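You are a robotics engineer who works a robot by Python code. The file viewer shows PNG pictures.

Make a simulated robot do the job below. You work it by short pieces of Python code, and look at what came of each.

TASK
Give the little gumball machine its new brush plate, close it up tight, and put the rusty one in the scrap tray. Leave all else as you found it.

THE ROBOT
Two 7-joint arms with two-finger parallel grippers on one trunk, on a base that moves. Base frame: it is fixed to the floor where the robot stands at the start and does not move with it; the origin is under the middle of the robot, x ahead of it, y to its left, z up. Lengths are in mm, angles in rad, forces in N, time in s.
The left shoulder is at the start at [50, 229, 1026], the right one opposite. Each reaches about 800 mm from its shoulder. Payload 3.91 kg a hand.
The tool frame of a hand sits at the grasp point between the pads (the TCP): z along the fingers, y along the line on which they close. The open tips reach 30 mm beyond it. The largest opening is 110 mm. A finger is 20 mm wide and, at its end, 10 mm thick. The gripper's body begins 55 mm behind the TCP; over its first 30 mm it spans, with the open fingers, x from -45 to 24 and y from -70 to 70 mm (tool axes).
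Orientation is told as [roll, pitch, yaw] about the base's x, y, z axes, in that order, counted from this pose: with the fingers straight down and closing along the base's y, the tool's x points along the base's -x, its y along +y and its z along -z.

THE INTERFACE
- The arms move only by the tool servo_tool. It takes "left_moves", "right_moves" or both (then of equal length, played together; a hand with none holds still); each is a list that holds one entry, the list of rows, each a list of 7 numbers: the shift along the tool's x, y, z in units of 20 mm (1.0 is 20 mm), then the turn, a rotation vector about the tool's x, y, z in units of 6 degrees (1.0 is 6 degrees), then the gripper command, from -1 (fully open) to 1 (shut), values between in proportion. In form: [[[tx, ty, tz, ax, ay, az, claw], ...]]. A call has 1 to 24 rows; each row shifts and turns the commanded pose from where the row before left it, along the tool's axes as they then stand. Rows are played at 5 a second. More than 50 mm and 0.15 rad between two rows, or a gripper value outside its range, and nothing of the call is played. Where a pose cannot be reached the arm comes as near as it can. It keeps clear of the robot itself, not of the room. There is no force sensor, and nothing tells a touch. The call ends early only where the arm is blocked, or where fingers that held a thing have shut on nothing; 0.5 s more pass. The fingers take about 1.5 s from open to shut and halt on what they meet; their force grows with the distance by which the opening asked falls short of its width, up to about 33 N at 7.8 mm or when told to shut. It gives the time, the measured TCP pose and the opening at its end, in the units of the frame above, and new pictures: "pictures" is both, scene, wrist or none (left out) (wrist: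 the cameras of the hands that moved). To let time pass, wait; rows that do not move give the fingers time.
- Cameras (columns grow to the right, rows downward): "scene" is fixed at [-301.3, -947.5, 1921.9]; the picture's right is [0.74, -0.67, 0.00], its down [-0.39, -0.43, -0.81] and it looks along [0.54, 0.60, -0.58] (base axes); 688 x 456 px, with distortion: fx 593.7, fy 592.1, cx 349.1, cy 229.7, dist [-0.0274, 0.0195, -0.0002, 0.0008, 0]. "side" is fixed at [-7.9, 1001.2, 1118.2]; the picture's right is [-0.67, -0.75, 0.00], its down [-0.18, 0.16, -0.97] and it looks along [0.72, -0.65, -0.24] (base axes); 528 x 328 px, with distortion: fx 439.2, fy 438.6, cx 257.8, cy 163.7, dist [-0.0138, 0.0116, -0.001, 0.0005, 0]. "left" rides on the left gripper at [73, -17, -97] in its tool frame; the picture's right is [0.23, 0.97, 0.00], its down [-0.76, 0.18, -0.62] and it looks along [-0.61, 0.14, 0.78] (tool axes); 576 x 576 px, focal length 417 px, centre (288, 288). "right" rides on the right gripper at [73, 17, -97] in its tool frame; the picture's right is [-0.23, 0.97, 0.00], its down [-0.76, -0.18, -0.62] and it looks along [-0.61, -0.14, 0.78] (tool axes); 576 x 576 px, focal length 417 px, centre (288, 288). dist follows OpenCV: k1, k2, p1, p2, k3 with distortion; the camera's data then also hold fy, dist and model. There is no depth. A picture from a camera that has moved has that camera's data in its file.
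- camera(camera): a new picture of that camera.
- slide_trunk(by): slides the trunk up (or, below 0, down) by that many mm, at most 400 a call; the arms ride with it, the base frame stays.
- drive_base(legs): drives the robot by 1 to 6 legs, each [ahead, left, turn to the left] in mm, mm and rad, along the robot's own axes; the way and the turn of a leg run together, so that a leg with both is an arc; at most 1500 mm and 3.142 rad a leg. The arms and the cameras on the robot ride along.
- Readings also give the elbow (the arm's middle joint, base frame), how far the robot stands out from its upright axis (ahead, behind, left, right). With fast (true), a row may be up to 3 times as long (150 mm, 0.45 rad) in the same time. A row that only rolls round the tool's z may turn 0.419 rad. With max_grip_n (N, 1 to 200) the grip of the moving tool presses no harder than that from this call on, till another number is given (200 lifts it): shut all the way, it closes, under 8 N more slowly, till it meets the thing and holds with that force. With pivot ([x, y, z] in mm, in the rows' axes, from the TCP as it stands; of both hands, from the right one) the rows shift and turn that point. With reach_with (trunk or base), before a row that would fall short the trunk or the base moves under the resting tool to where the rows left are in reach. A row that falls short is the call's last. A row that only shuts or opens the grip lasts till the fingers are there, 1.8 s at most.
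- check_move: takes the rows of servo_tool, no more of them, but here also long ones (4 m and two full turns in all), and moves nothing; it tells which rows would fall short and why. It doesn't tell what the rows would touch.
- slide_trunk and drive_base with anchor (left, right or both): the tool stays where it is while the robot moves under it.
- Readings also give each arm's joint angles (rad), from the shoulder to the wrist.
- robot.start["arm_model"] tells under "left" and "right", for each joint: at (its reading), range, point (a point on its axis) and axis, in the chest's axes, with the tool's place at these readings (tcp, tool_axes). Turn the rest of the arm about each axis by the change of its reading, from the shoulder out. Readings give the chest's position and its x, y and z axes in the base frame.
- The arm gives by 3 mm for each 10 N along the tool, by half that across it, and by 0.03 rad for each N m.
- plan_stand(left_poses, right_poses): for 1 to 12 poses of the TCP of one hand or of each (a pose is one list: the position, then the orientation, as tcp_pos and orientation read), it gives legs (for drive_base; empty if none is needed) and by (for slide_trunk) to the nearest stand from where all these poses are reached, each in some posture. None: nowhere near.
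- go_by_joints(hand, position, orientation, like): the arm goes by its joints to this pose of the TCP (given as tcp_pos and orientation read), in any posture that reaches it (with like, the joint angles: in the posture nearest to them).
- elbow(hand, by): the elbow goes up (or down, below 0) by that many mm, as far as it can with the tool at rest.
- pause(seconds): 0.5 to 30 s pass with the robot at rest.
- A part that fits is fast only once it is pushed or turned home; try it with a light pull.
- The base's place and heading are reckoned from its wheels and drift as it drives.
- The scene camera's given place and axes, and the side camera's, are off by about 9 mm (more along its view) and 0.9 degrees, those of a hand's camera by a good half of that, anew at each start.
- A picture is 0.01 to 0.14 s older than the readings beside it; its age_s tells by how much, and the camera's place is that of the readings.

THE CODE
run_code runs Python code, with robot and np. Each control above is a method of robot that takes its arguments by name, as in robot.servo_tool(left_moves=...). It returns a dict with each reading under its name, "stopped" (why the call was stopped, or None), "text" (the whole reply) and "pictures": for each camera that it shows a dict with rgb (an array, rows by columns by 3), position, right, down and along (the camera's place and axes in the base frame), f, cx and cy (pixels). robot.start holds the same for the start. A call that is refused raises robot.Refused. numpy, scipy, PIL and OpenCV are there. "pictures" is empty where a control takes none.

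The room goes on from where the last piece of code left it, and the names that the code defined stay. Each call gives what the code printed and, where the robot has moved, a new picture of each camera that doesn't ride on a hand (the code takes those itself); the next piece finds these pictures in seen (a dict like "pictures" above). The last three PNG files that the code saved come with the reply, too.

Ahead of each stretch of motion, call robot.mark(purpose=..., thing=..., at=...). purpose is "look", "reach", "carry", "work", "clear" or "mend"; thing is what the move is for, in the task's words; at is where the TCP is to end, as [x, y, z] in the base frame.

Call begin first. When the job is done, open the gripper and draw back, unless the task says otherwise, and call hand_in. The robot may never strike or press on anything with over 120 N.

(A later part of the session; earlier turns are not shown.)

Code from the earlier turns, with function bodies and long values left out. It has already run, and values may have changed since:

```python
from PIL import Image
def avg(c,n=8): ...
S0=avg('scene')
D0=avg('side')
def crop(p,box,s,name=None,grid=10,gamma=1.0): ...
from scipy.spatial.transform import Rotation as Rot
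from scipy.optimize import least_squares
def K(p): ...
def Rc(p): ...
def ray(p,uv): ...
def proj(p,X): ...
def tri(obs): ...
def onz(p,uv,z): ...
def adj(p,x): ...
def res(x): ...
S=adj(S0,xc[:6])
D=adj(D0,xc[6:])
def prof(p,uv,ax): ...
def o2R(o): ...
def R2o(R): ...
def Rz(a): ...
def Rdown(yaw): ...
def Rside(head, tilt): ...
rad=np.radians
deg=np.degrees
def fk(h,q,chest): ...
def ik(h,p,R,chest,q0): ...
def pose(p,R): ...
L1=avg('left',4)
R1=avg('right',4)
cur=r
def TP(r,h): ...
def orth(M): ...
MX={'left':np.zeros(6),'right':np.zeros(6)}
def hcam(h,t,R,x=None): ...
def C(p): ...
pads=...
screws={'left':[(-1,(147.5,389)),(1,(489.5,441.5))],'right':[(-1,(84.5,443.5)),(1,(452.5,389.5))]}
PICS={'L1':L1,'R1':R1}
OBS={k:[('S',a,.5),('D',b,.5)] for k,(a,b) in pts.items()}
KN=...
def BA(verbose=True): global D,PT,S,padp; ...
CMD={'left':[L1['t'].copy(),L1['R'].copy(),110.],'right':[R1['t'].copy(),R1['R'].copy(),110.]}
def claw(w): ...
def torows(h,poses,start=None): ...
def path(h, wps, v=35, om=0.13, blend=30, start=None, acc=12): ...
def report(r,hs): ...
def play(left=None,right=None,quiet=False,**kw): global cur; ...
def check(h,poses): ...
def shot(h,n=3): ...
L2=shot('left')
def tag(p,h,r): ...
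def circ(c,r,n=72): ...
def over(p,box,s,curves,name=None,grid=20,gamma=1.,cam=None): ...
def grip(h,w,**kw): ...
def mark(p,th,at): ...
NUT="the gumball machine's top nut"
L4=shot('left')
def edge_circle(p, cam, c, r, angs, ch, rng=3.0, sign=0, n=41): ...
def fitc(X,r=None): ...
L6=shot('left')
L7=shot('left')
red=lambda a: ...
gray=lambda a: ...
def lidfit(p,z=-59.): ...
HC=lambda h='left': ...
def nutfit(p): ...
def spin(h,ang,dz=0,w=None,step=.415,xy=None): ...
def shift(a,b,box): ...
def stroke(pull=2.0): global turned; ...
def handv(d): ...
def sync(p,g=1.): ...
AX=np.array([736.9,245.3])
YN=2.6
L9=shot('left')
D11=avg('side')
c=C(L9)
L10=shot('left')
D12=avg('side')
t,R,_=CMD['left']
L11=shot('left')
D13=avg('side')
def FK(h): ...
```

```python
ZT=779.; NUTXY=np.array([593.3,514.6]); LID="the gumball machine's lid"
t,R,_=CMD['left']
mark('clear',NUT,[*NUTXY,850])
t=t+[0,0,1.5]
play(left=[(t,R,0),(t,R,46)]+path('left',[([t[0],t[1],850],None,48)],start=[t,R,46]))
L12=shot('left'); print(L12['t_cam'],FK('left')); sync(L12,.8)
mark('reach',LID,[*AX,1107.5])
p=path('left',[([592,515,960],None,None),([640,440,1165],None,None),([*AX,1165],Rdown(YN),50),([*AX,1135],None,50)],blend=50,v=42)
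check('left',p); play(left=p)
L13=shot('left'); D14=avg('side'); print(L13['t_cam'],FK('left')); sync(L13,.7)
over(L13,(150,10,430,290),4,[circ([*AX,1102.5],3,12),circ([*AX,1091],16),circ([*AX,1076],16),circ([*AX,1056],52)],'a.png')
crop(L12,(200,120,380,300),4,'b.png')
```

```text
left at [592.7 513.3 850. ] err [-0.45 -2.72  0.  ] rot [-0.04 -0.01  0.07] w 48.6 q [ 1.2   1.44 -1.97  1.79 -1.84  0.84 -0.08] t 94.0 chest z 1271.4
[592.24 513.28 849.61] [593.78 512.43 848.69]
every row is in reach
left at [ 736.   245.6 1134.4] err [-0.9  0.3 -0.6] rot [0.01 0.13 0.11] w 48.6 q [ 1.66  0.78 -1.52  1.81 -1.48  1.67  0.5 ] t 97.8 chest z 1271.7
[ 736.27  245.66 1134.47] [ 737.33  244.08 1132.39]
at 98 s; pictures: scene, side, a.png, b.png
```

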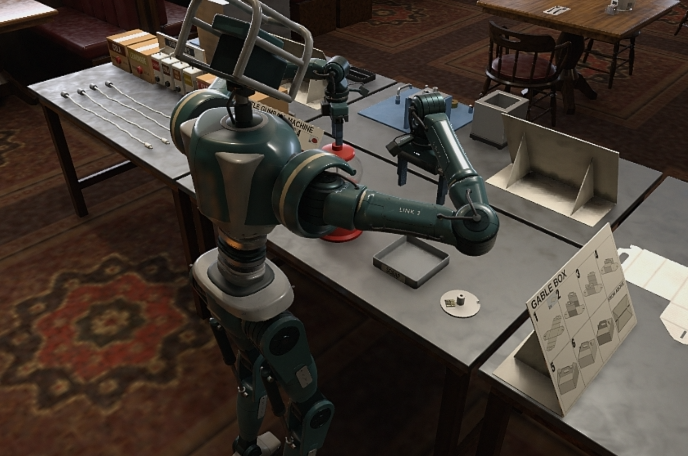

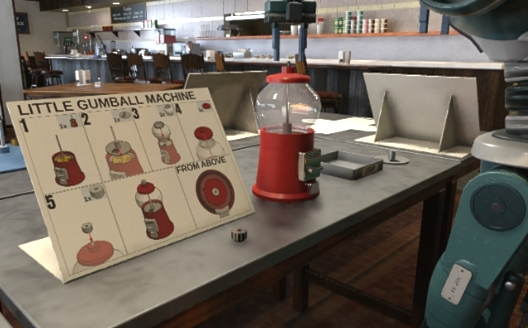

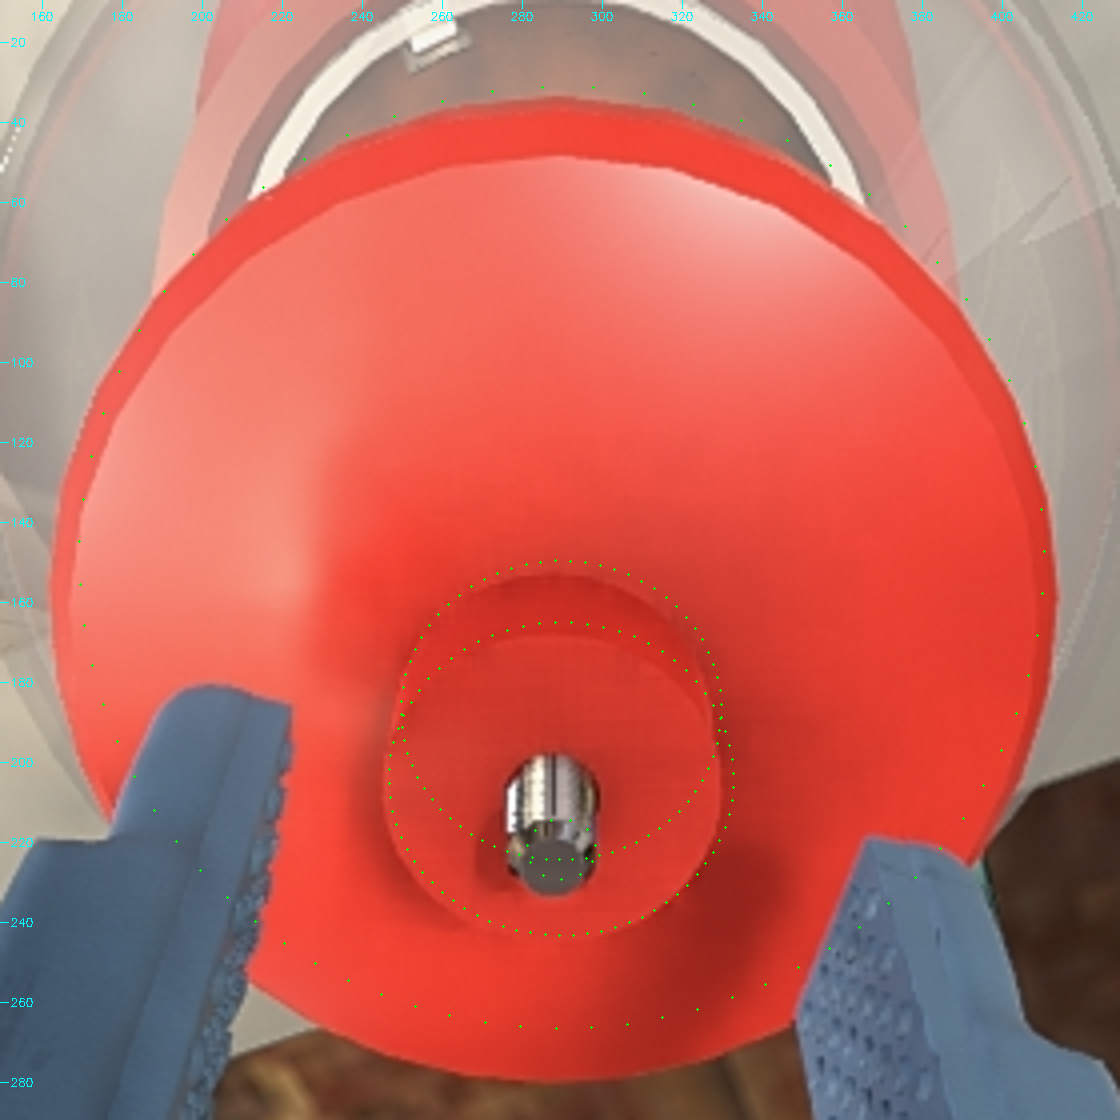

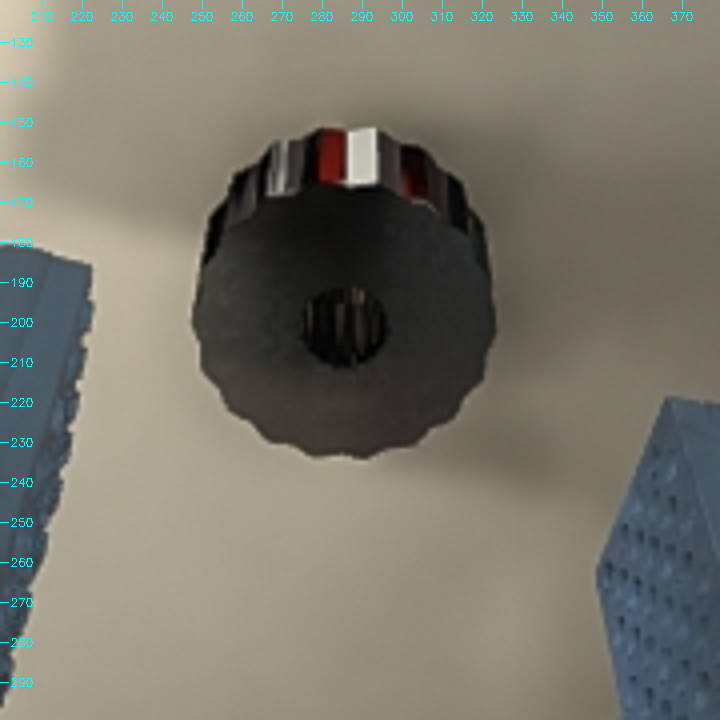

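```python
def BA():
    global S,D,PT,padp,CAM
    names=list(OBS); pn=list(PICS)
    def cams(x):
        c={'S':adj(S0,x[:6]),'D':adj(D0,x[6:12])}; mx={'left':x[12:18],'right':x[18:24]}
        for i,n in enumerate(pn):
            p=PICS[n]; e=x[29+6*i:35+6*i]; t=(p['t_read']+p['t_cam'])/2+e[:3]; c[n]=hcam(p['hand'],t,Rot.from_rotvec(e[3:]).as_matrix()@p['R'],mx[p['hand']]); c[n]['t']=t
        return c,mx
    n0=29+6*len(pn)
    x0=np.zeros(n0); x0[24:29]=[9.5,30,24,27,-62]
    c,_=cams(x0); X0=[tri([(c[o[0]],o[1]) for o in OBS[k]])[0] for k in names]
    sig=np.r_[[6]*3,[.01]*3,[6]*3,[.01]*3,[3]*3,[.006]*3,[3]*3,[.006]*3,.7,.5,2,10,10,([.6]*3+[.0012]*3)*len(pn)]
    def f(x):
        c,mx=cams(x); r=[(x[:n0]-x0)/sig]
        for h in mx:
            k=hcam(h,np.zeros(3),np.eye(3),mx[h])
            for y,s,uv in pads[h]: r.append((proj(k,[s*x[24],y,x[25]])[0]-uv)/.7)
            for s,uv in screws[h]: r.append((proj(k,[x[26],s*x[27],x[28]])[0]-uv)/1.5)
        for n,X,uv,s in KN: r.append((proj(c[n],X)[0]-uv)/s)
        for i,k in enumerate(names):
            for o in OBS[k]: r.append((proj(c[o[0]],x[n0+3*i:n0+3*i+3]+[0,0,o[3] if len(o)>3 else 0])[0]-o[1])/o[2])
        ix=[n0+3*names.index(k) for k in ONAX]
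        for j in ix[1:]: r.append((x[j:j+2]-x[ix[0]:ix[0]+2])/.2)
        for k,z,s in ZK: r.append([(x[n0+3*names.index(k)+2]-z)/s])
        return np.concatenate(r)
    s=least_squares(f,np.r_[x0,np.ravel(X0)],x_scale=np.r_[sig,np.ones(3*len(names))]); x=s.x
    c,mx=cams(x); S,D=c['S'],c['D']; MX.update(mx); padp=x[24:29]; CAM=c
    sd=np.sqrt(np.diag(np.linalg.inv(s.jac.T@s.jac)))
    PT={k:x[n0+3*i:n0+3*i+3] for i,k in enumerate(names)}
    print('rms',np.sqrt(np.mean(s.fun**2)),'max',np.abs(s.fun).max(),np.abs(s.fun).argmax()-n0,'pad',padp)
    for h in mx: print(h,mx[h][:3],deg(mx[h][3:]))
    for i,k in enumerate(names): print(k,PT[k],sd[n0+3*i:n0+3*i+3])
    return s
PICS.update(L4=L4,L6=L6,L7=L7,L13=L13)
OBS['nut top']=[('S',(336.7,138),.5),('D',(288.2,57.3),.4),('L1',(520.1,143.3),.7),('L2',(289.1,202.8),.5),('L4',(289.7,250.3),.5),('L6',(289.6,250),.5,.55),('L7',(290,249.7),1,1.)]
OBS['rod top']=[('D',(288.2,60.8),.4),('L13',(287.5,226.1),.5)]
ONAX=['rod top','nut top','old hub top']; ZK=[('plate centre',ZT+3,1.),('nut in hand',ZT+19.5+23,1.5)]; KN.pop()
s=BA(); print(CAM['L13']['t'],CMD['left'][0])
```

```text
rms 0.5817029601401122 max 1.935840217977167 8 pad [  9.47  30.03  22.72  24.96 -62.04]
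left [-2.43 -0.58 -0.18] [ 0.33  0.58 -0.63]
right [-4.38 -2.63  2.69] [-0.59 -0.22 -0.03]
nut top [ 737.1   245.77 1110.27] [0.31 0.28 0.61]
old hub top [737.06 245.78 956.05] [0.4  0.37 1.18]
new hub top [ 750.31 -258.18  814.07] [1.61 1.14 1.76]
tray nearleft top [691.09  29.23 811.95] [1.17 0.95 1.27]
tray nearright top [ 704.03 -132.2   810.65] [1.5  1.17 1.62]
tray farright [ 865.42 -118.38  812.53] [1.54 1.03 1.58]
plate centre [ 750.37 -258.33  782.56] [2.01 1.76 0.92]
tray farleft [851.97  43.64 813.01] [1.87 1.26 2.7 ]
nut in hand [593.14 516.69 820.94] [0.98 0.66 1.15]
rod top [ 737.06  245.8  1103.87] [0.35 0.31 0.88]
[ 736.64  245.19 1134.08] [ 736.36  245.53 1134.6 ]
at 98 s; pictures: none, as the robot has not moved
```

```python
AX=PT['rod top'][:2].copy(); CMD['left'][0]=CAM['L13']['t'].copy()
play(left=path('left',[([*AX,1108.5],Rdown(YN),46)],acc=8))
L14=shot('left'); print(L14['t_cam'],FK('left'))
grip('left',0); L15=shot('left'); D15=avg('side')
mark('carry',LID,[597,400,832])
play(left=path('left',[([*AX,1163],None,0)],v=9,acc=3))
L16=shot('left'); D16=avg('side'); print(L16['t_cam'],FK('left'))
print('machine shift px',shift(D0,D16,(248,140,275,205)),shift(D0,D16,(294,146,325,198)))
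Image.fromarray(np.hstack([crop(p,(120,0,460,350),1.55,grid=20) for p in (L14,L15,L16)])).save('a.png')
Image.fromarray(np.hstack([crop(p,(250,25,326,110),10) for p in (D15,D16)])).save('b.png')
```

```text
left at [ 736.7  247.7 1107.9] err [-0.36  1.9  -0.6 ] rot [ 0.06  0.1  -0.4 ] w 45.4 q [ 1.61  0.78 -1.54  1.82 -1.53  1.62  0.49] t 98.9 chest z 1271.7
[ 737.52  246.03 1110.03] [ 737.65  245.21 1107.82]
left at [ 736.5  247.3 1108.1] err [-0.56  1.5  -0.4 ] rot [-0.04  0.16 -0.4 ] w 31.2 q [ 1.61  0.78 -1.54  1.82 -1.53  1.62  0.49] t 99.7 chest z 1271.7
left at [ 736.2  245.4 1163.5] err [-0.86 -0.4   0.5 ] rot [-0.   0.  -0.4] w 31.2 q [ 1.7   0.77 -1.48  1.79 -1.44  1.73  0.49] t 101.8 chest z 1271.7
[ 737.58  245.5  1164.61] [ 736.63  245.17 1162.6 ]
machine shift px (array([-0.04, -0.01], dtype=float32), 0.999) (array([ 0.05, -0.03], dtype=float32), 0.9849)
at 102 s; pictures: scene, side, a.png, b.png
```

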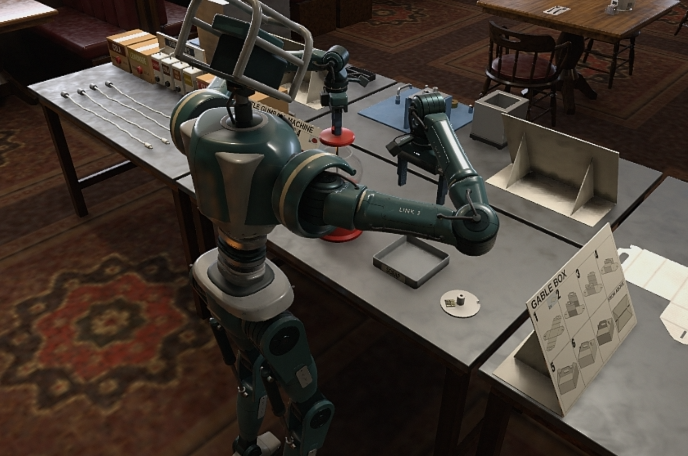

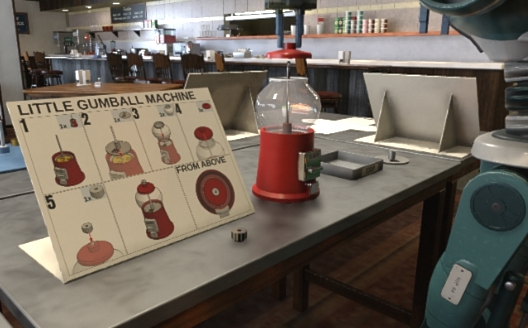

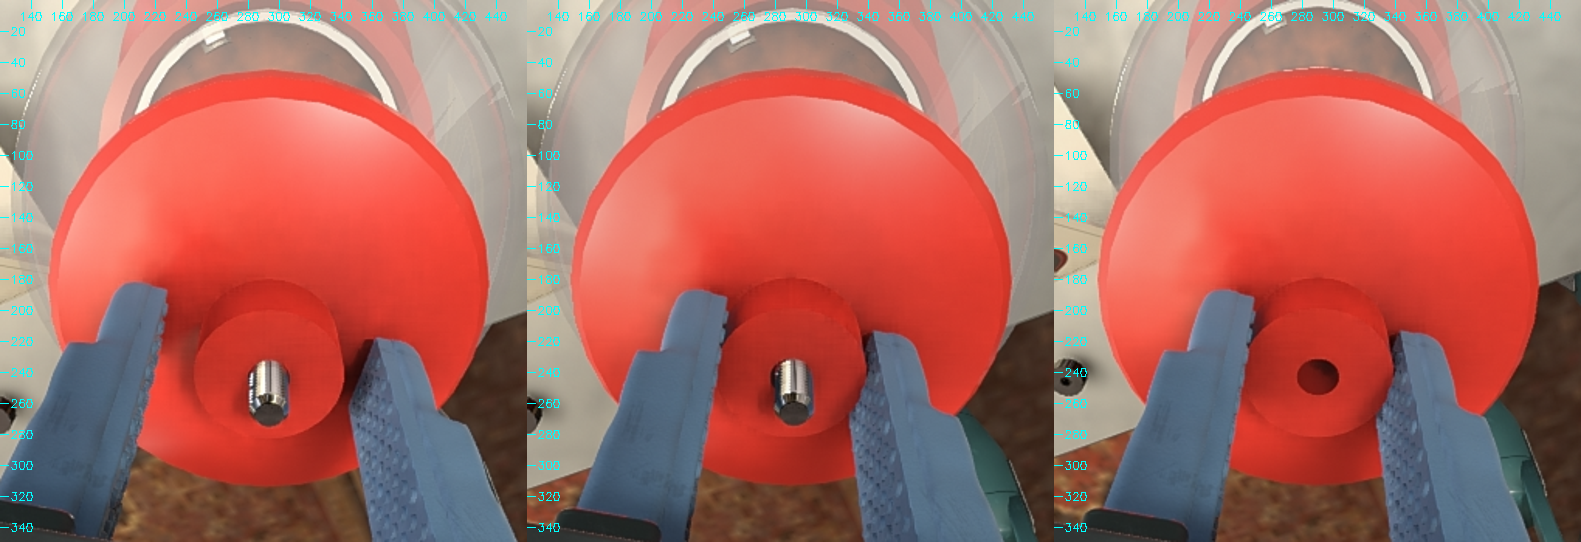

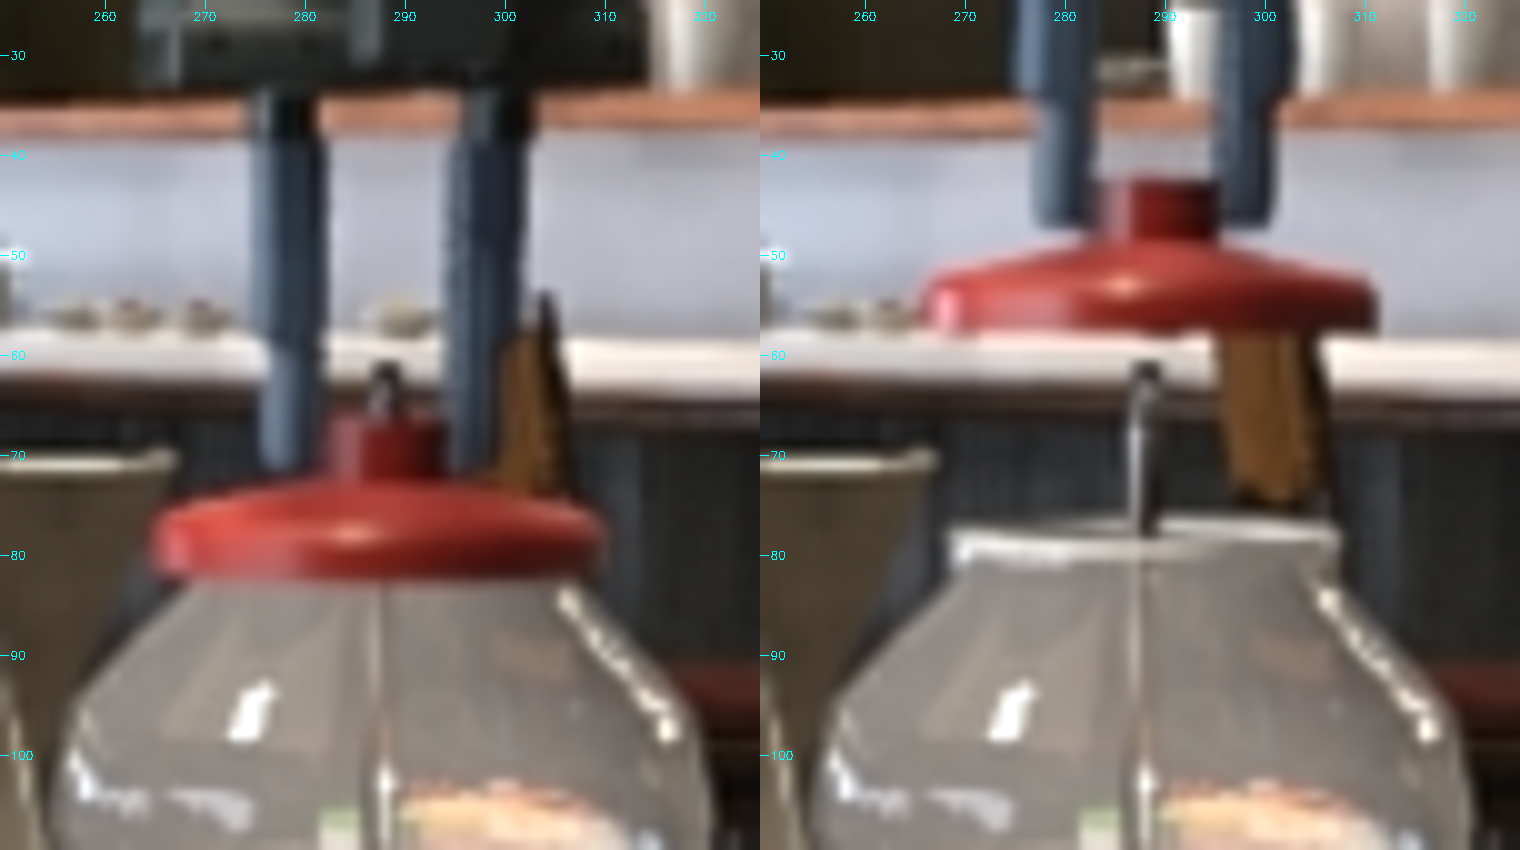

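```python
def est(p):
    return (p['t_read']+p['t_cam'])/2
sync(L16,.6)
p=path('left',[([*AX,1172],None,0),([602,395,1172],Rdown(YN),0),([597,400,1000],None,0),([597,400,842],None,0)],blend=60,acc=9,v=40)
p+=[(np.array([597,400,z]),Rdown(YN),0) for z in (837,834,832,831)]
check('left',p); play(left=p)
L17=shot('left'); D17=avg('side'); print(L17['t_cam'],FK('left'))
crop(L17,(0,0,576,400),2,'a.png',grid=20)
crop(D17,(215,150,325,260),9,'b.png')
```

```text
every row is in reach
left at [596.2 400.7 833.2] err [-0.8  0.7  2.2] rot [-0.18 -0.29  0.23] w 31.2 q [ 1.09  1.23 -1.9   1.93 -2.09  0.93  0.37] t 106.2 chest z 1271.7
[596.93 401.74 834.59] [597.92 400.35 831.4 ]
at 106 s; pictures: scene, side, a.png, b.png
```

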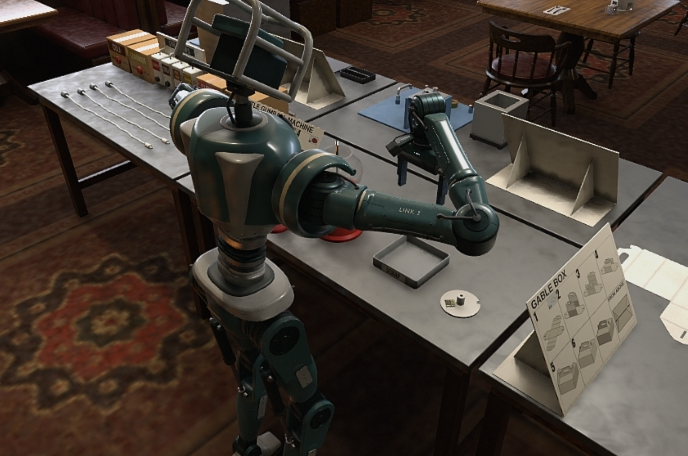

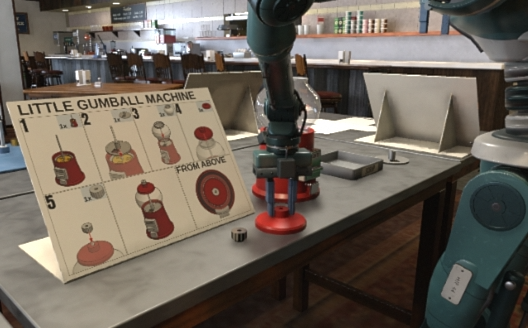

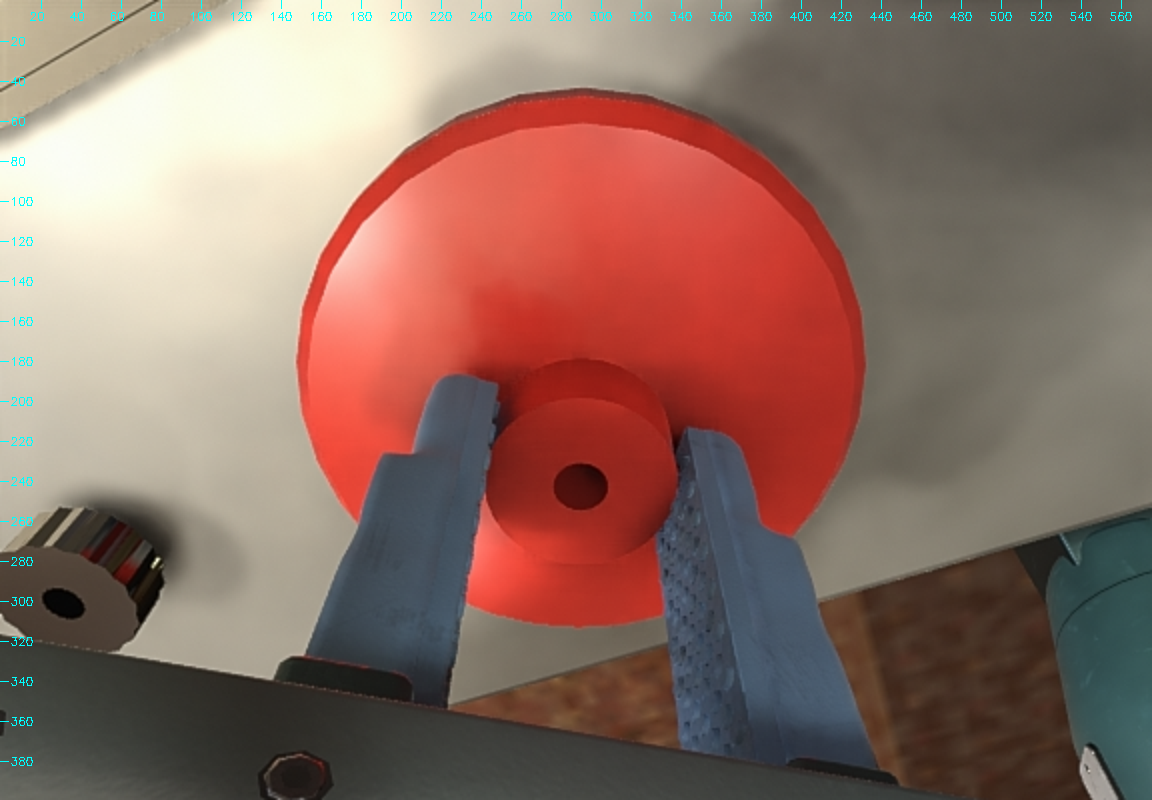

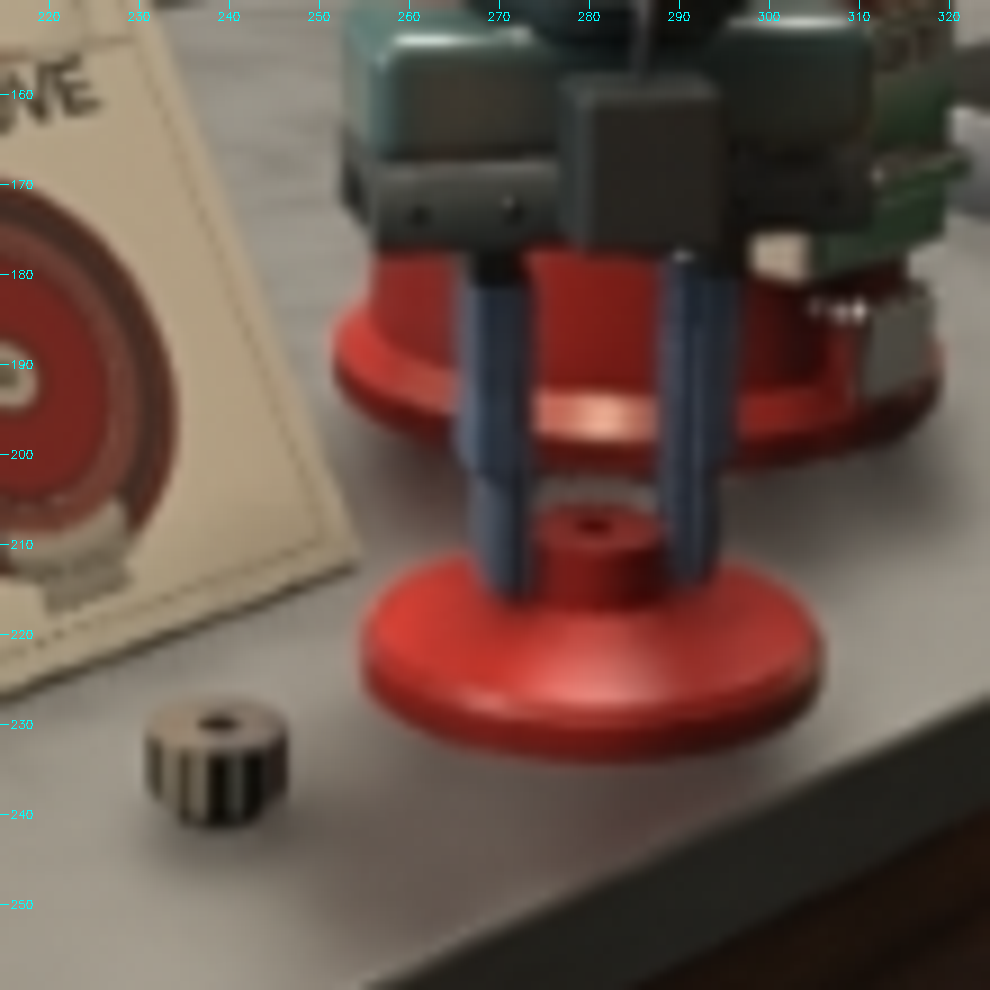

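```python
LIDXY=np.array([596.8,401.]); GLOBE="the gumball machine's globe"
t,R,_=CMD['left']; t=t+[0,0,1.5]
mark('clear',LID,[*LIDXY,880])
p=[(t,R,0),(t,R,48)]+path('left',[([t[0],t[1],872],None,50)],start=[t,R,48])
play(left=p); L18=shot('left'); print(L18['t_cam'],FK('left')); sync(L18,.8)
mark('reach',GLOBE,[*AX,1084.5])
p=path('left',[([600,397,1160],None,90),([*AX,1160],Rdown(YN),110),([*AX,1115],None,110)],blend=70,v=42)
check('left',p); play(left=p)
L19=shot('left'); D19=avg('side'); print(L19['t_cam'],FK('left')); sync(L19,.7)
over(L19,(120,0,460,330),3.4,[circ([*AX,1103.9],2.6,12),circ([*AX,1064],46),circ([*AX,956],11,24)],'a.png')
crop(D19,(250,20,326,110),10,'b.png')
```

```text
left at [597.2 400.3 872. ] err [0.2 0.3 0. ] rot [-0.18 -0.29  0.23] w 48.2 q [ 1.14  1.3  -1.85  2.03 -2.04  1.02  0.34] t 107.9 chest z 1271.5
[599.88 400.   871.5 ] [598.27 399.71 869.87]
every row is in reach
left at [ 733.7  245.4 1113.6] err [-3.36 -0.4  -1.4 ] rot [-0.11 -0.07 -0.17] w 110.1 q [ 1.62  0.78 -1.54  1.83 -1.51  1.63  0.5 ] t 111.5 chest z 1273.2
[ 736.26  244.94 1116.14] [ 735.43  244.83 1113.97]
at 112 s; pictures: scene, side, a.png, b.png
```

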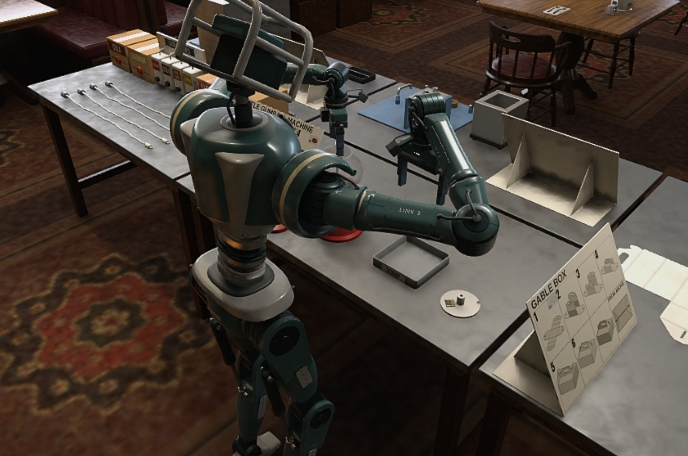

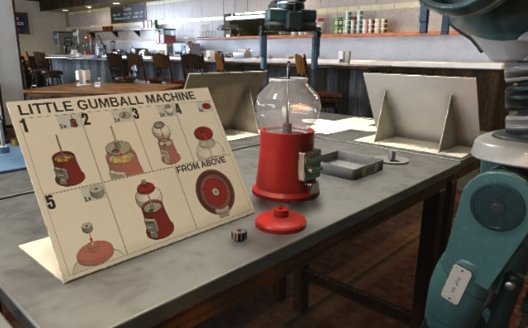

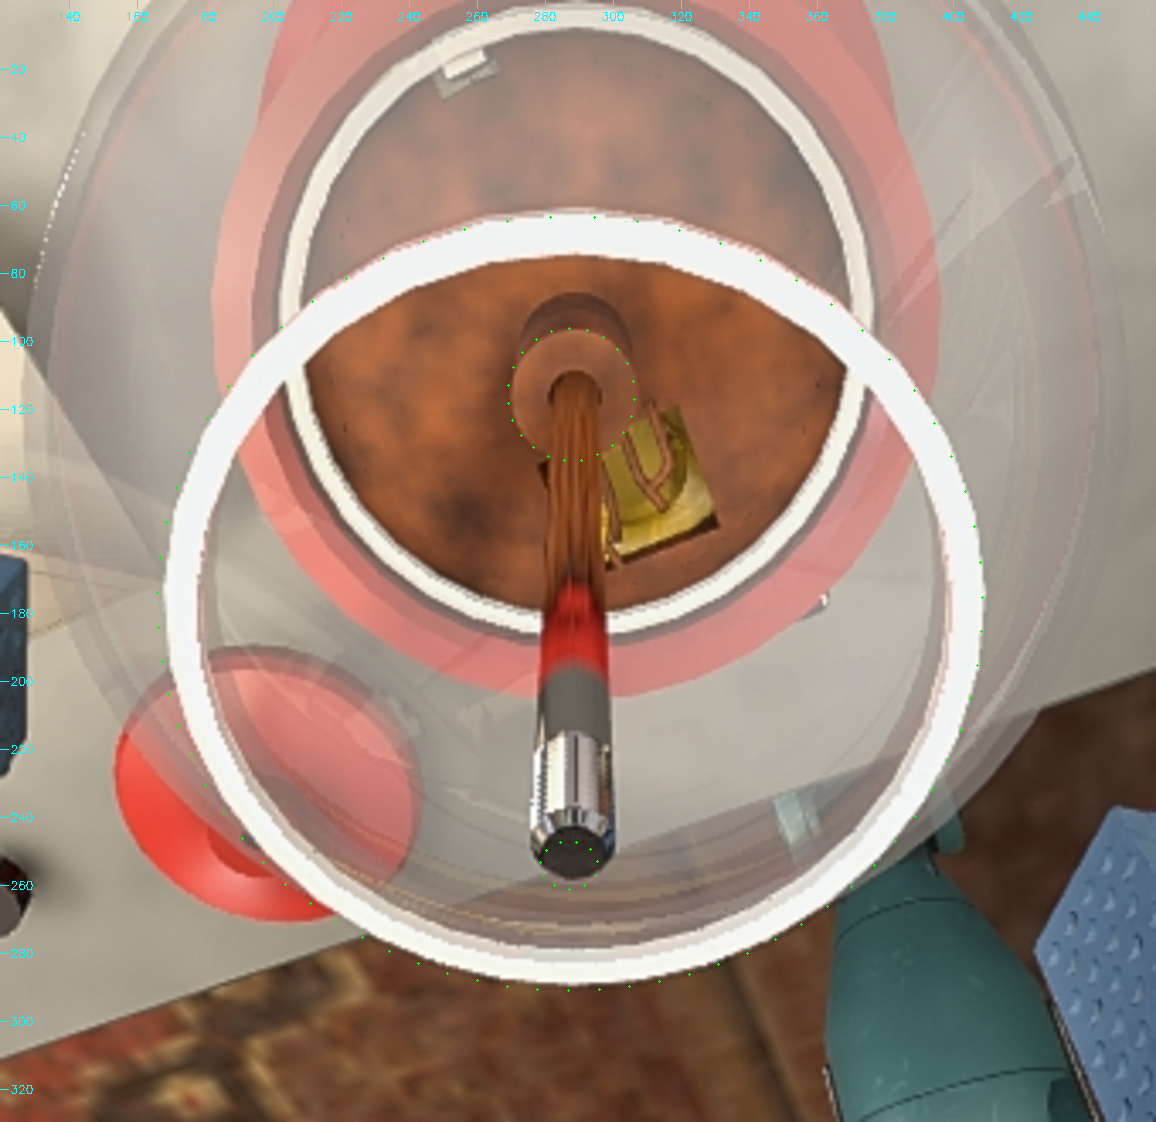

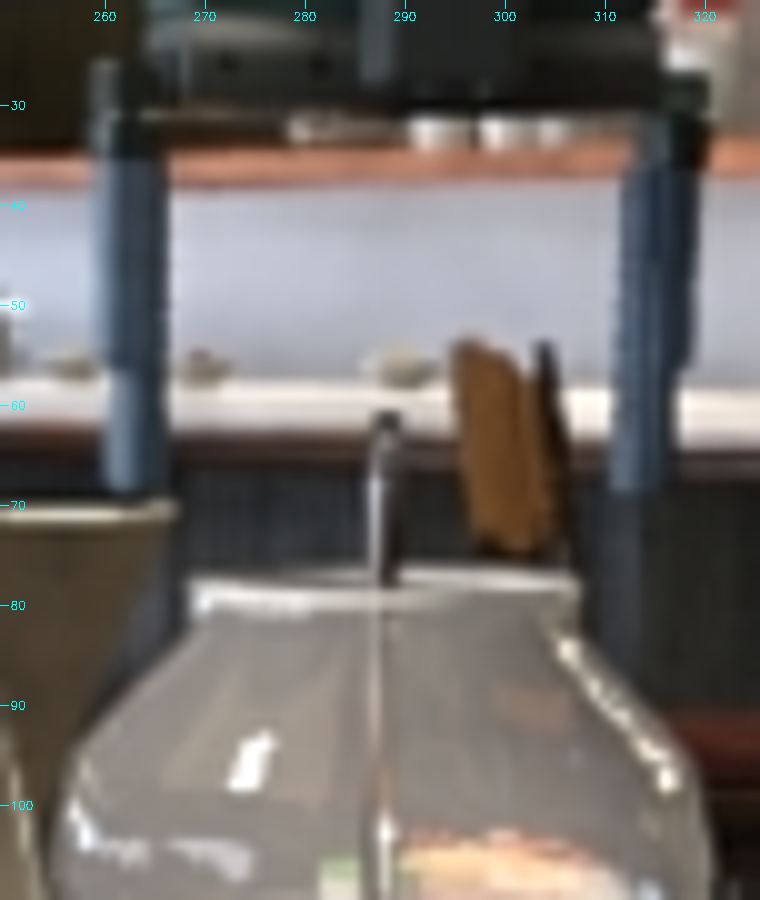

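```python
PICS['L19']=L19
OBS['rod top'].append(('L19',(288.2,250.3),.5)); OBS['old hub top'].append(('L19',(288.7,115.7),.6))
s=BA(); c=CAM['L19']; print(c['t']); AX=PT['rod top'][:2].copy()
ZP=925.
for k,uv,z in [('notch a',(250.7,28.2),ZP),('notch b',(266,20.3),ZP),('key a',(252,23.5),ZP+3),('key b',(263,18),ZP+3),('win a',(331,154.5),ZP),('win b',(297,168),ZP),('win c',(319.5,119),ZP),('win d',(278,136),ZP)]:
    X=onz(c,uv,z)[:2]-AX; print(k,X,np.hypot(*X).round(1),deg(np.arctan2(X[1],X[0])).round(1))
X=edge_circle(L19,c,[*AX,1064],45.5,rad(np.arange(0,360,5)),gray,rng=2,sign=-1); g=fitc(X); print('neck',g)
print('ring out',fitc(edge_circle(L19,c,[*AX,ZP],57,rad(np.arange(0,360,5)),gray,rng=3,sign=-1)),'in',fitc(edge_circle(L19,c,[*AX,ZP],52,rad(np.arange(0,360,5)),gray,rng=3,sign=1)))
CMD['left'][0]=c['t'].copy()
play(left=path('left',[([g[0],g[1],1084.5],Rdown(YN),106)],acc=8))
grip('left',0); L20=shot('left'); D20=avg('side'); print(L20['t_cam'],FK('left'))
GXY=g[:2].copy()
mark('carry',GLOBE,[*GXY,1285])
check('left',path('left',[([*GXY,1285],None,0),([600,480,1285],None,0)]))
play(left=path('left',[([*GXY,1110],None,0)],v=10,acc=3))
L21=shot('left'); D21=avg('side'); print(L21['t_cam'],FK('left'))
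Image.fromarray(np.hstack([crop(p,(90,0,490,380),1.9,grid=20) for p in (L20,L21)])).save('a.png')
Image.fromarray(np.hstack([crop(p,(245,35,330,150),8) for p in (D20,D21)])).save('b.png')
crop(L19,(225,0,305,50),14,'c.png')
```

```text
rms 0.5811223940574405 max 1.9788756837363866 8 pad [  9.47  29.98  22.72  24.9  -62.22]
left [-2.6  -0.48 -0.35] [ 0.37  0.66 -0.62]
right [-4.52 -2.67  2.54] [-0.61 -0.15 -0.04]
nut top [ 737.04  245.66 1110.31] [0.28 0.26 0.61]
old hub top [736.92 245.62 956.38] [0.35 0.33 1.11]
new hub top [ 749.8  -258.13  814.14] [1.53 1.13 1.76]
tray nearleft top [690.6   29.24 812.09] [1.07 0.92 1.25]
tray nearright top [ 703.56 -132.18  810.75] [1.43 1.16 1.61]
tray farright [ 864.83 -118.47  812.61] [1.42 1.01 1.56]
plate centre [ 749.82 -258.32  782.6 ] [1.93 1.76 0.92]
tray farleft [851.34  43.4  813.3 ] [1.75 1.24 2.68]
nut in hand [593.09 516.68 820.96] [0.98 0.66 1.15]
rod top [ 736.97  245.66 1103.21] [0.31 0.28 0.71]
[ 734.98  245.8  1115.14]
notch a [45.42  9.05] 46.3 11.3
notch b [46.43 -0.84] 46.4 -1.0
key a [47.6  7.2] 48.1 8.6
key b [48.22  0.23] 48.2 0.3
win a [-42.1  -18.01] 45.8 -156.8
win b [-44.34   7.47] 45.0 170.4
win c [-16.55 -16.45] 23.3 -135.2
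win d [-18.88  13.35] 23.1 144.7
neck [736.91 245.62  45.63   0.09]
ring out [734.75 246.07  56.38   0.09] in [735.54 245.83  52.19   0.12]
left at [ 735.8  246.2 1084. ] err [-1.11  0.58 -0.5 ] rot [-0.11 -0.07 -0.17] w 106.4 q [ 1.57  0.78 -1.56  1.82 -1.57  1.58  0.5 ] t 112.5 chest z 1273.1
left at [ 735.9  246.1 1083.8] err [-1.01  0.48 -0.7 ] rot [-0.11 -0.07 -0.17] w 90.9 q [ 1.57  0.78 -1.56  1.82 -1.57  1.58  0.49] t 113.5 chest z 1273.1
[ 737.93  244.78 1085.09] [ 737.63  244.38 1083.3 ]
left hand would fall short: row 16 (row 16: joint 1, 6 at its end (1 is at the shoulder); short by 7.0 mm and 0.0 rad; another posture of the arm reaches the last pose; with reach_with the robot looks for a place from which the rows are in reach)
left at [ 735.7  243.6 1109.8] err [-1.21 -2.02 -0.2 ] rot [-0.06 -0.1  -0.34] w 90.9 q [ 1.61  0.78 -1.53  1.82 -1.53  1.63  0.5 ] t 114.9 chest z 1273.1
[ 737.    244.54 1110.66] [ 737.52  243.37 1109.69]
at 115 s; pictures: scene, side, a.png, b.png, c.png
```

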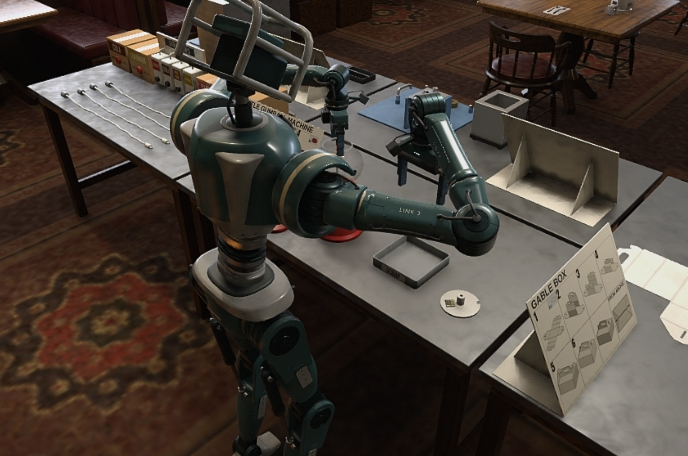

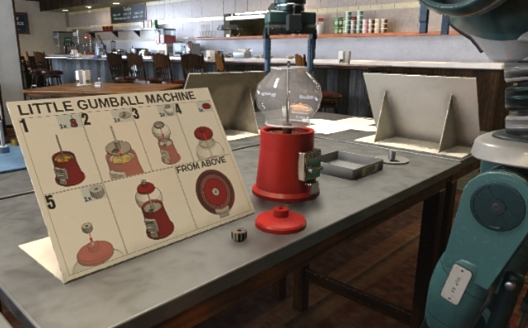

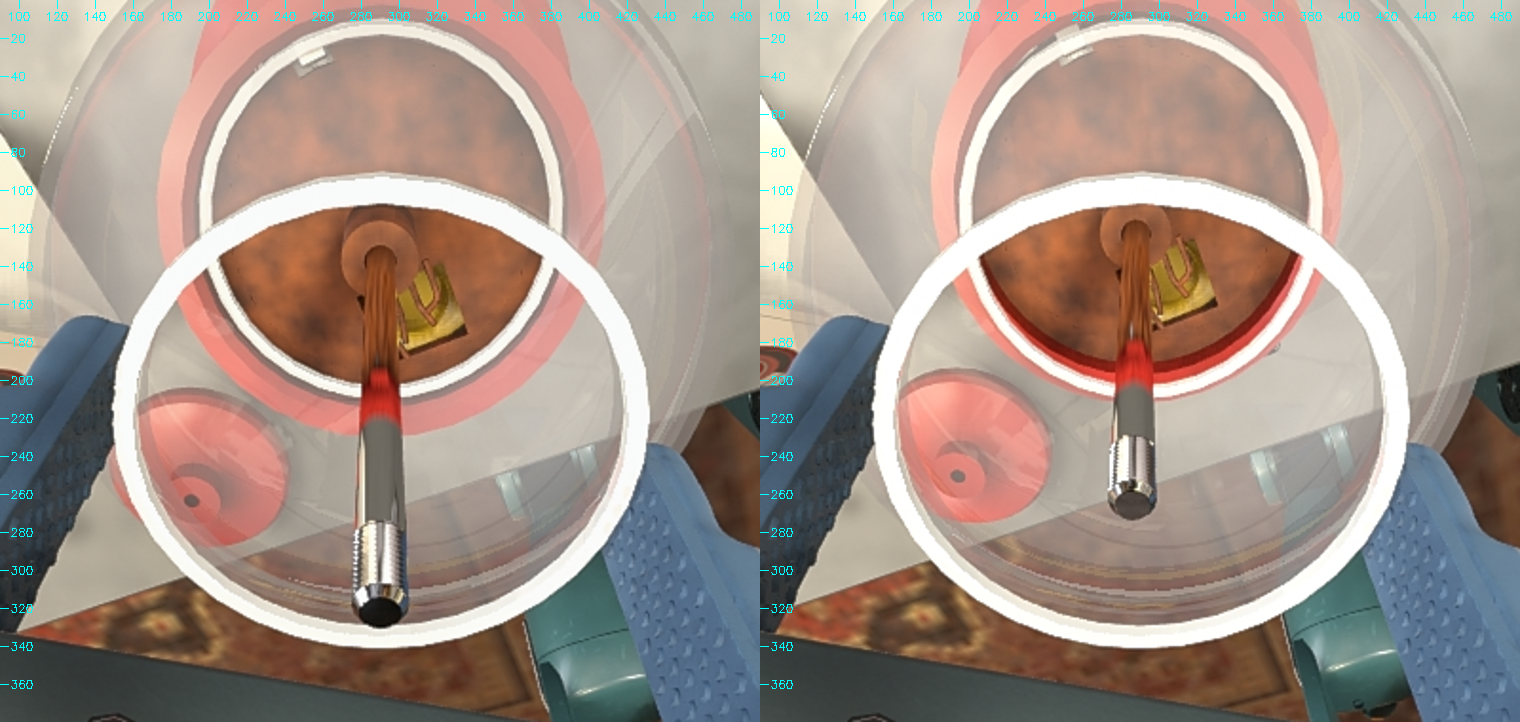

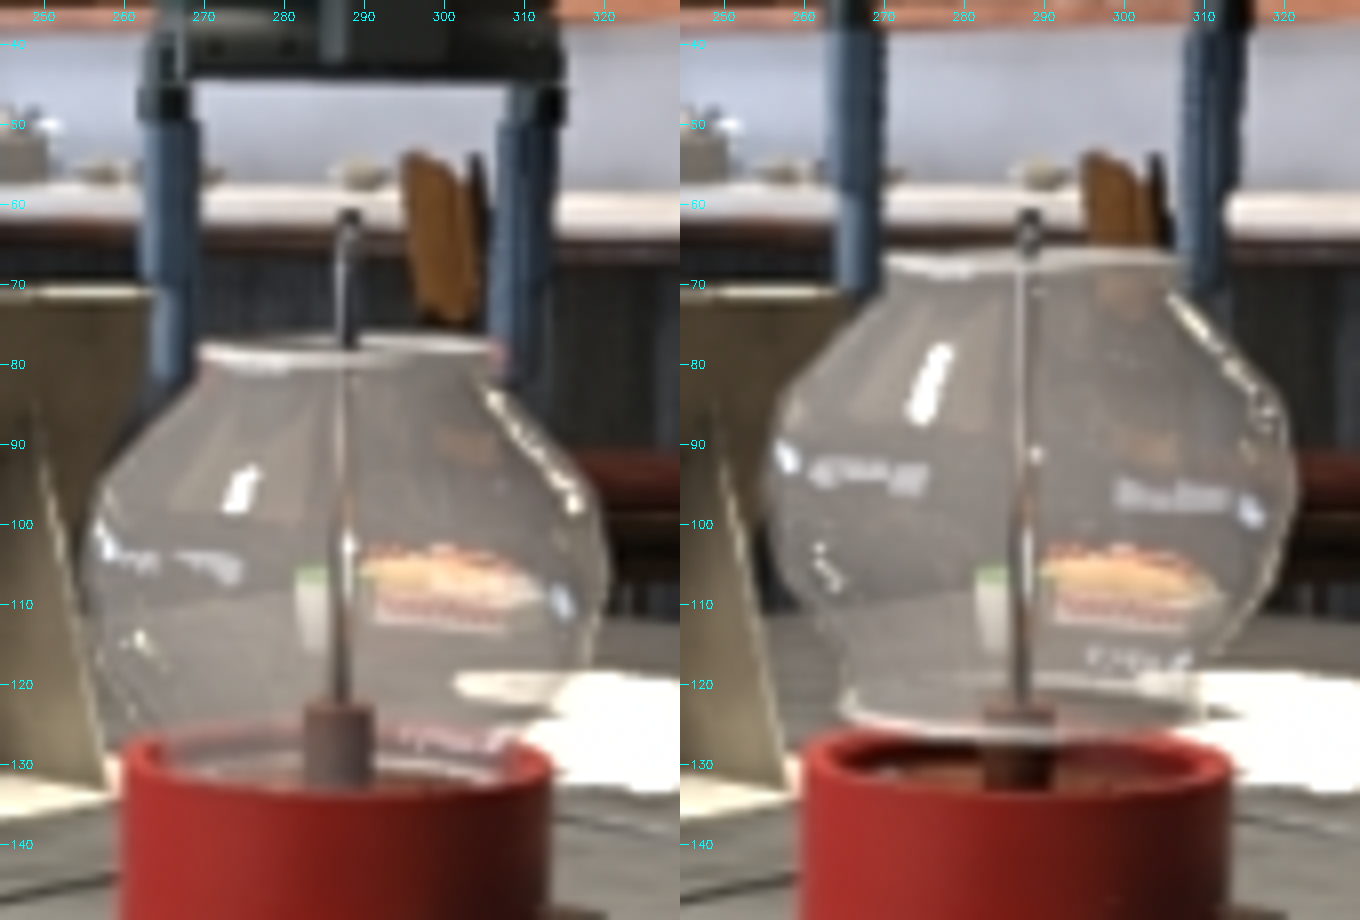

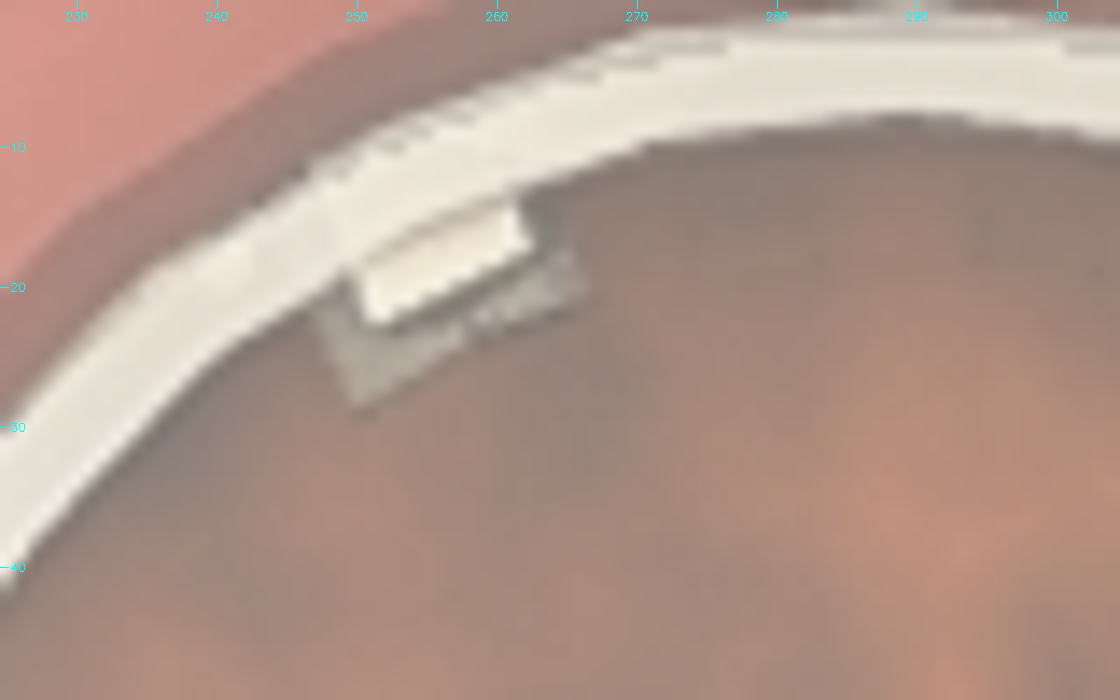

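```python
KEY=4.8
c=CAM['R1']; NP=PT['new hub top'][:2].copy()
for k,uv in [('notch a',(242.5,199.3)),('notch b',(248.8,202)),('win a',(254.5,154)),('win b',(275,164.5))]:
    X=onz(c,uv,782.5)[:2]-NP; print(k,X,np.hypot(*X).round(1),deg(np.arctan2(X[1],X[0])).round(1))
TRAY=np.mean([PT[k] for k in PT if k.startswith('tray')],0); print(TRAY)
TH=rad(40); G=15.; ZG=22.
def hub(xy,ztop,head,back=0):
    R=Rside(rad(head),TH); return np.array([xy[0],xy[1],ztop+ZG])-R[:,2]*(G+back),R
sync(L21,.7)
pl=path('left',[([*GXY,1275],None,0),([752,440,1275],None,0)],blend=25,v=25,acc=6); print(len(pl)); check('left',pl)
H=78
seq=[hub(AX,ZP+30,H,70),hub(AX,ZP,H),hub(AX,ZP+200,H),hub([760,60],ZP+150,H-10),hub(TRAY,860,50),hub(TRAY,787,50),hub(TRAY,830,50,50),hub(NP,810,H-42,60),hub(NP,782,H-42),hub(NP,880,H-42),hub([745,0],ZP+200,H-15),hub(AX,ZP+200,H),hub(AX,ZP,H)]
check('right',[(t,R,40) for t,R in seq])
q=np.array(cur['right_joint angles']); ch=np.array([284.8,60,1271.2]); prevp=CMD['right']
for t,R in seq:
    for tt,RR,_ in path('right',[(t,R,40)],start=prevp,v=60,om=.25,acc=60): q,e,el=ik('right',tt,RR,ch,q)
    prevp=[t,R,40]; print(t,q,round(e,2),el)
```

```text
notch a [ 35.46 -33.99] 49.1 -43.8
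notch b [ 41.29 -26.82] 49.2 -33.0
win a [-21.1   -1.16] 21.1 -176.8
win b [-1.87 20.7 ] 20.8 95.1
[777.58 -44.5  812.19]
18
every row is in reach
right hand would fall short: row 3, 12, 13 (row 3: the arm would meet the other arm; short by 50.0 mm and 0.0 rad; another posture of the arm reaches the last pose; with reach_with the robot looks for a place from which the rows are in reach)
[ 723.44  181.97 1031.64] [ 1.09  0.32 -1.38  1.71 -1.98  0.79 -0.05] 0.0 [ 603.45 -246.87 1136.08]
[734.58 234.42 956.64] [ 1.01  0.12 -1.46  1.4  -2.    0.64 -0.16] 0.0 [ 598.44 -187.87 1108.01]
[ 734.58  234.42 1156.64] [ 1.3   0.12 -1.23  1.61 -1.88  1.01  0.04] 0.0 [ 634.92 -187.79 1193.3 ]
[ 755.7    49.35 1106.64] [ 1.15  0.68 -1.2   1.94 -1.83  0.9  -0.02] 0.0 [ 568.01 -349.54 1173.69]
[770.2  -53.3  891.64] [ 0.82  0.83 -1.43  1.72 -2.31  0.38  0.21] 0.0 [ 500.51 -384.05 1120.25]
[770.2  -53.3  818.64] [ 0.75  0.72 -1.48  1.49 -2.3   0.21  0.12] 0.0 [ 502.94 -358.55 1091.49]
[745.58 -82.65 893.78] [ 0.79  0.94 -1.44  1.81 -2.33  0.34  0.21] 0.0 [ 477.23 -408.5  1133.93]
[ 703.31 -291.9   880.21] [ 0.69  1.37 -1.51  1.75  0.03  0.09 -2.05] 0.0 [ 387.79 -468.81 1209.59]
[ 740.5  -264.88  813.64] [ 0.68  1.11 -1.52  1.48  0.32  0.11 -2.36] 0.0 [ 432.23 -438.41 1151.13]
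[ 740.5  -264.88  911.64] [ 0.77  1.32 -1.44  1.78 -1.49  0.13 -0.49] 0.0 [ 403.15 -464.6  1204.54]
[ 739.78  -10.24 1156.64] [ 1.22  0.88 -1.13  2.09 -1.73  0.95  0.06] 0.0 [ 535.54 -397.2  1206.99]
[ 734.58  234.42 1156.64] [ 1.32  0.13 -1.26  1.61 -1.86  0.98  0.05] 0.0 [ 636.61 -190.41 1200.89]
[734.58 234.42 956.64] [ 1.03  0.13 -1.49  1.4  -1.99  0.62 -0.14] 0.0 [ 601.7  -188.46 1113.47]
at 115 s; pictures: scene, side
```

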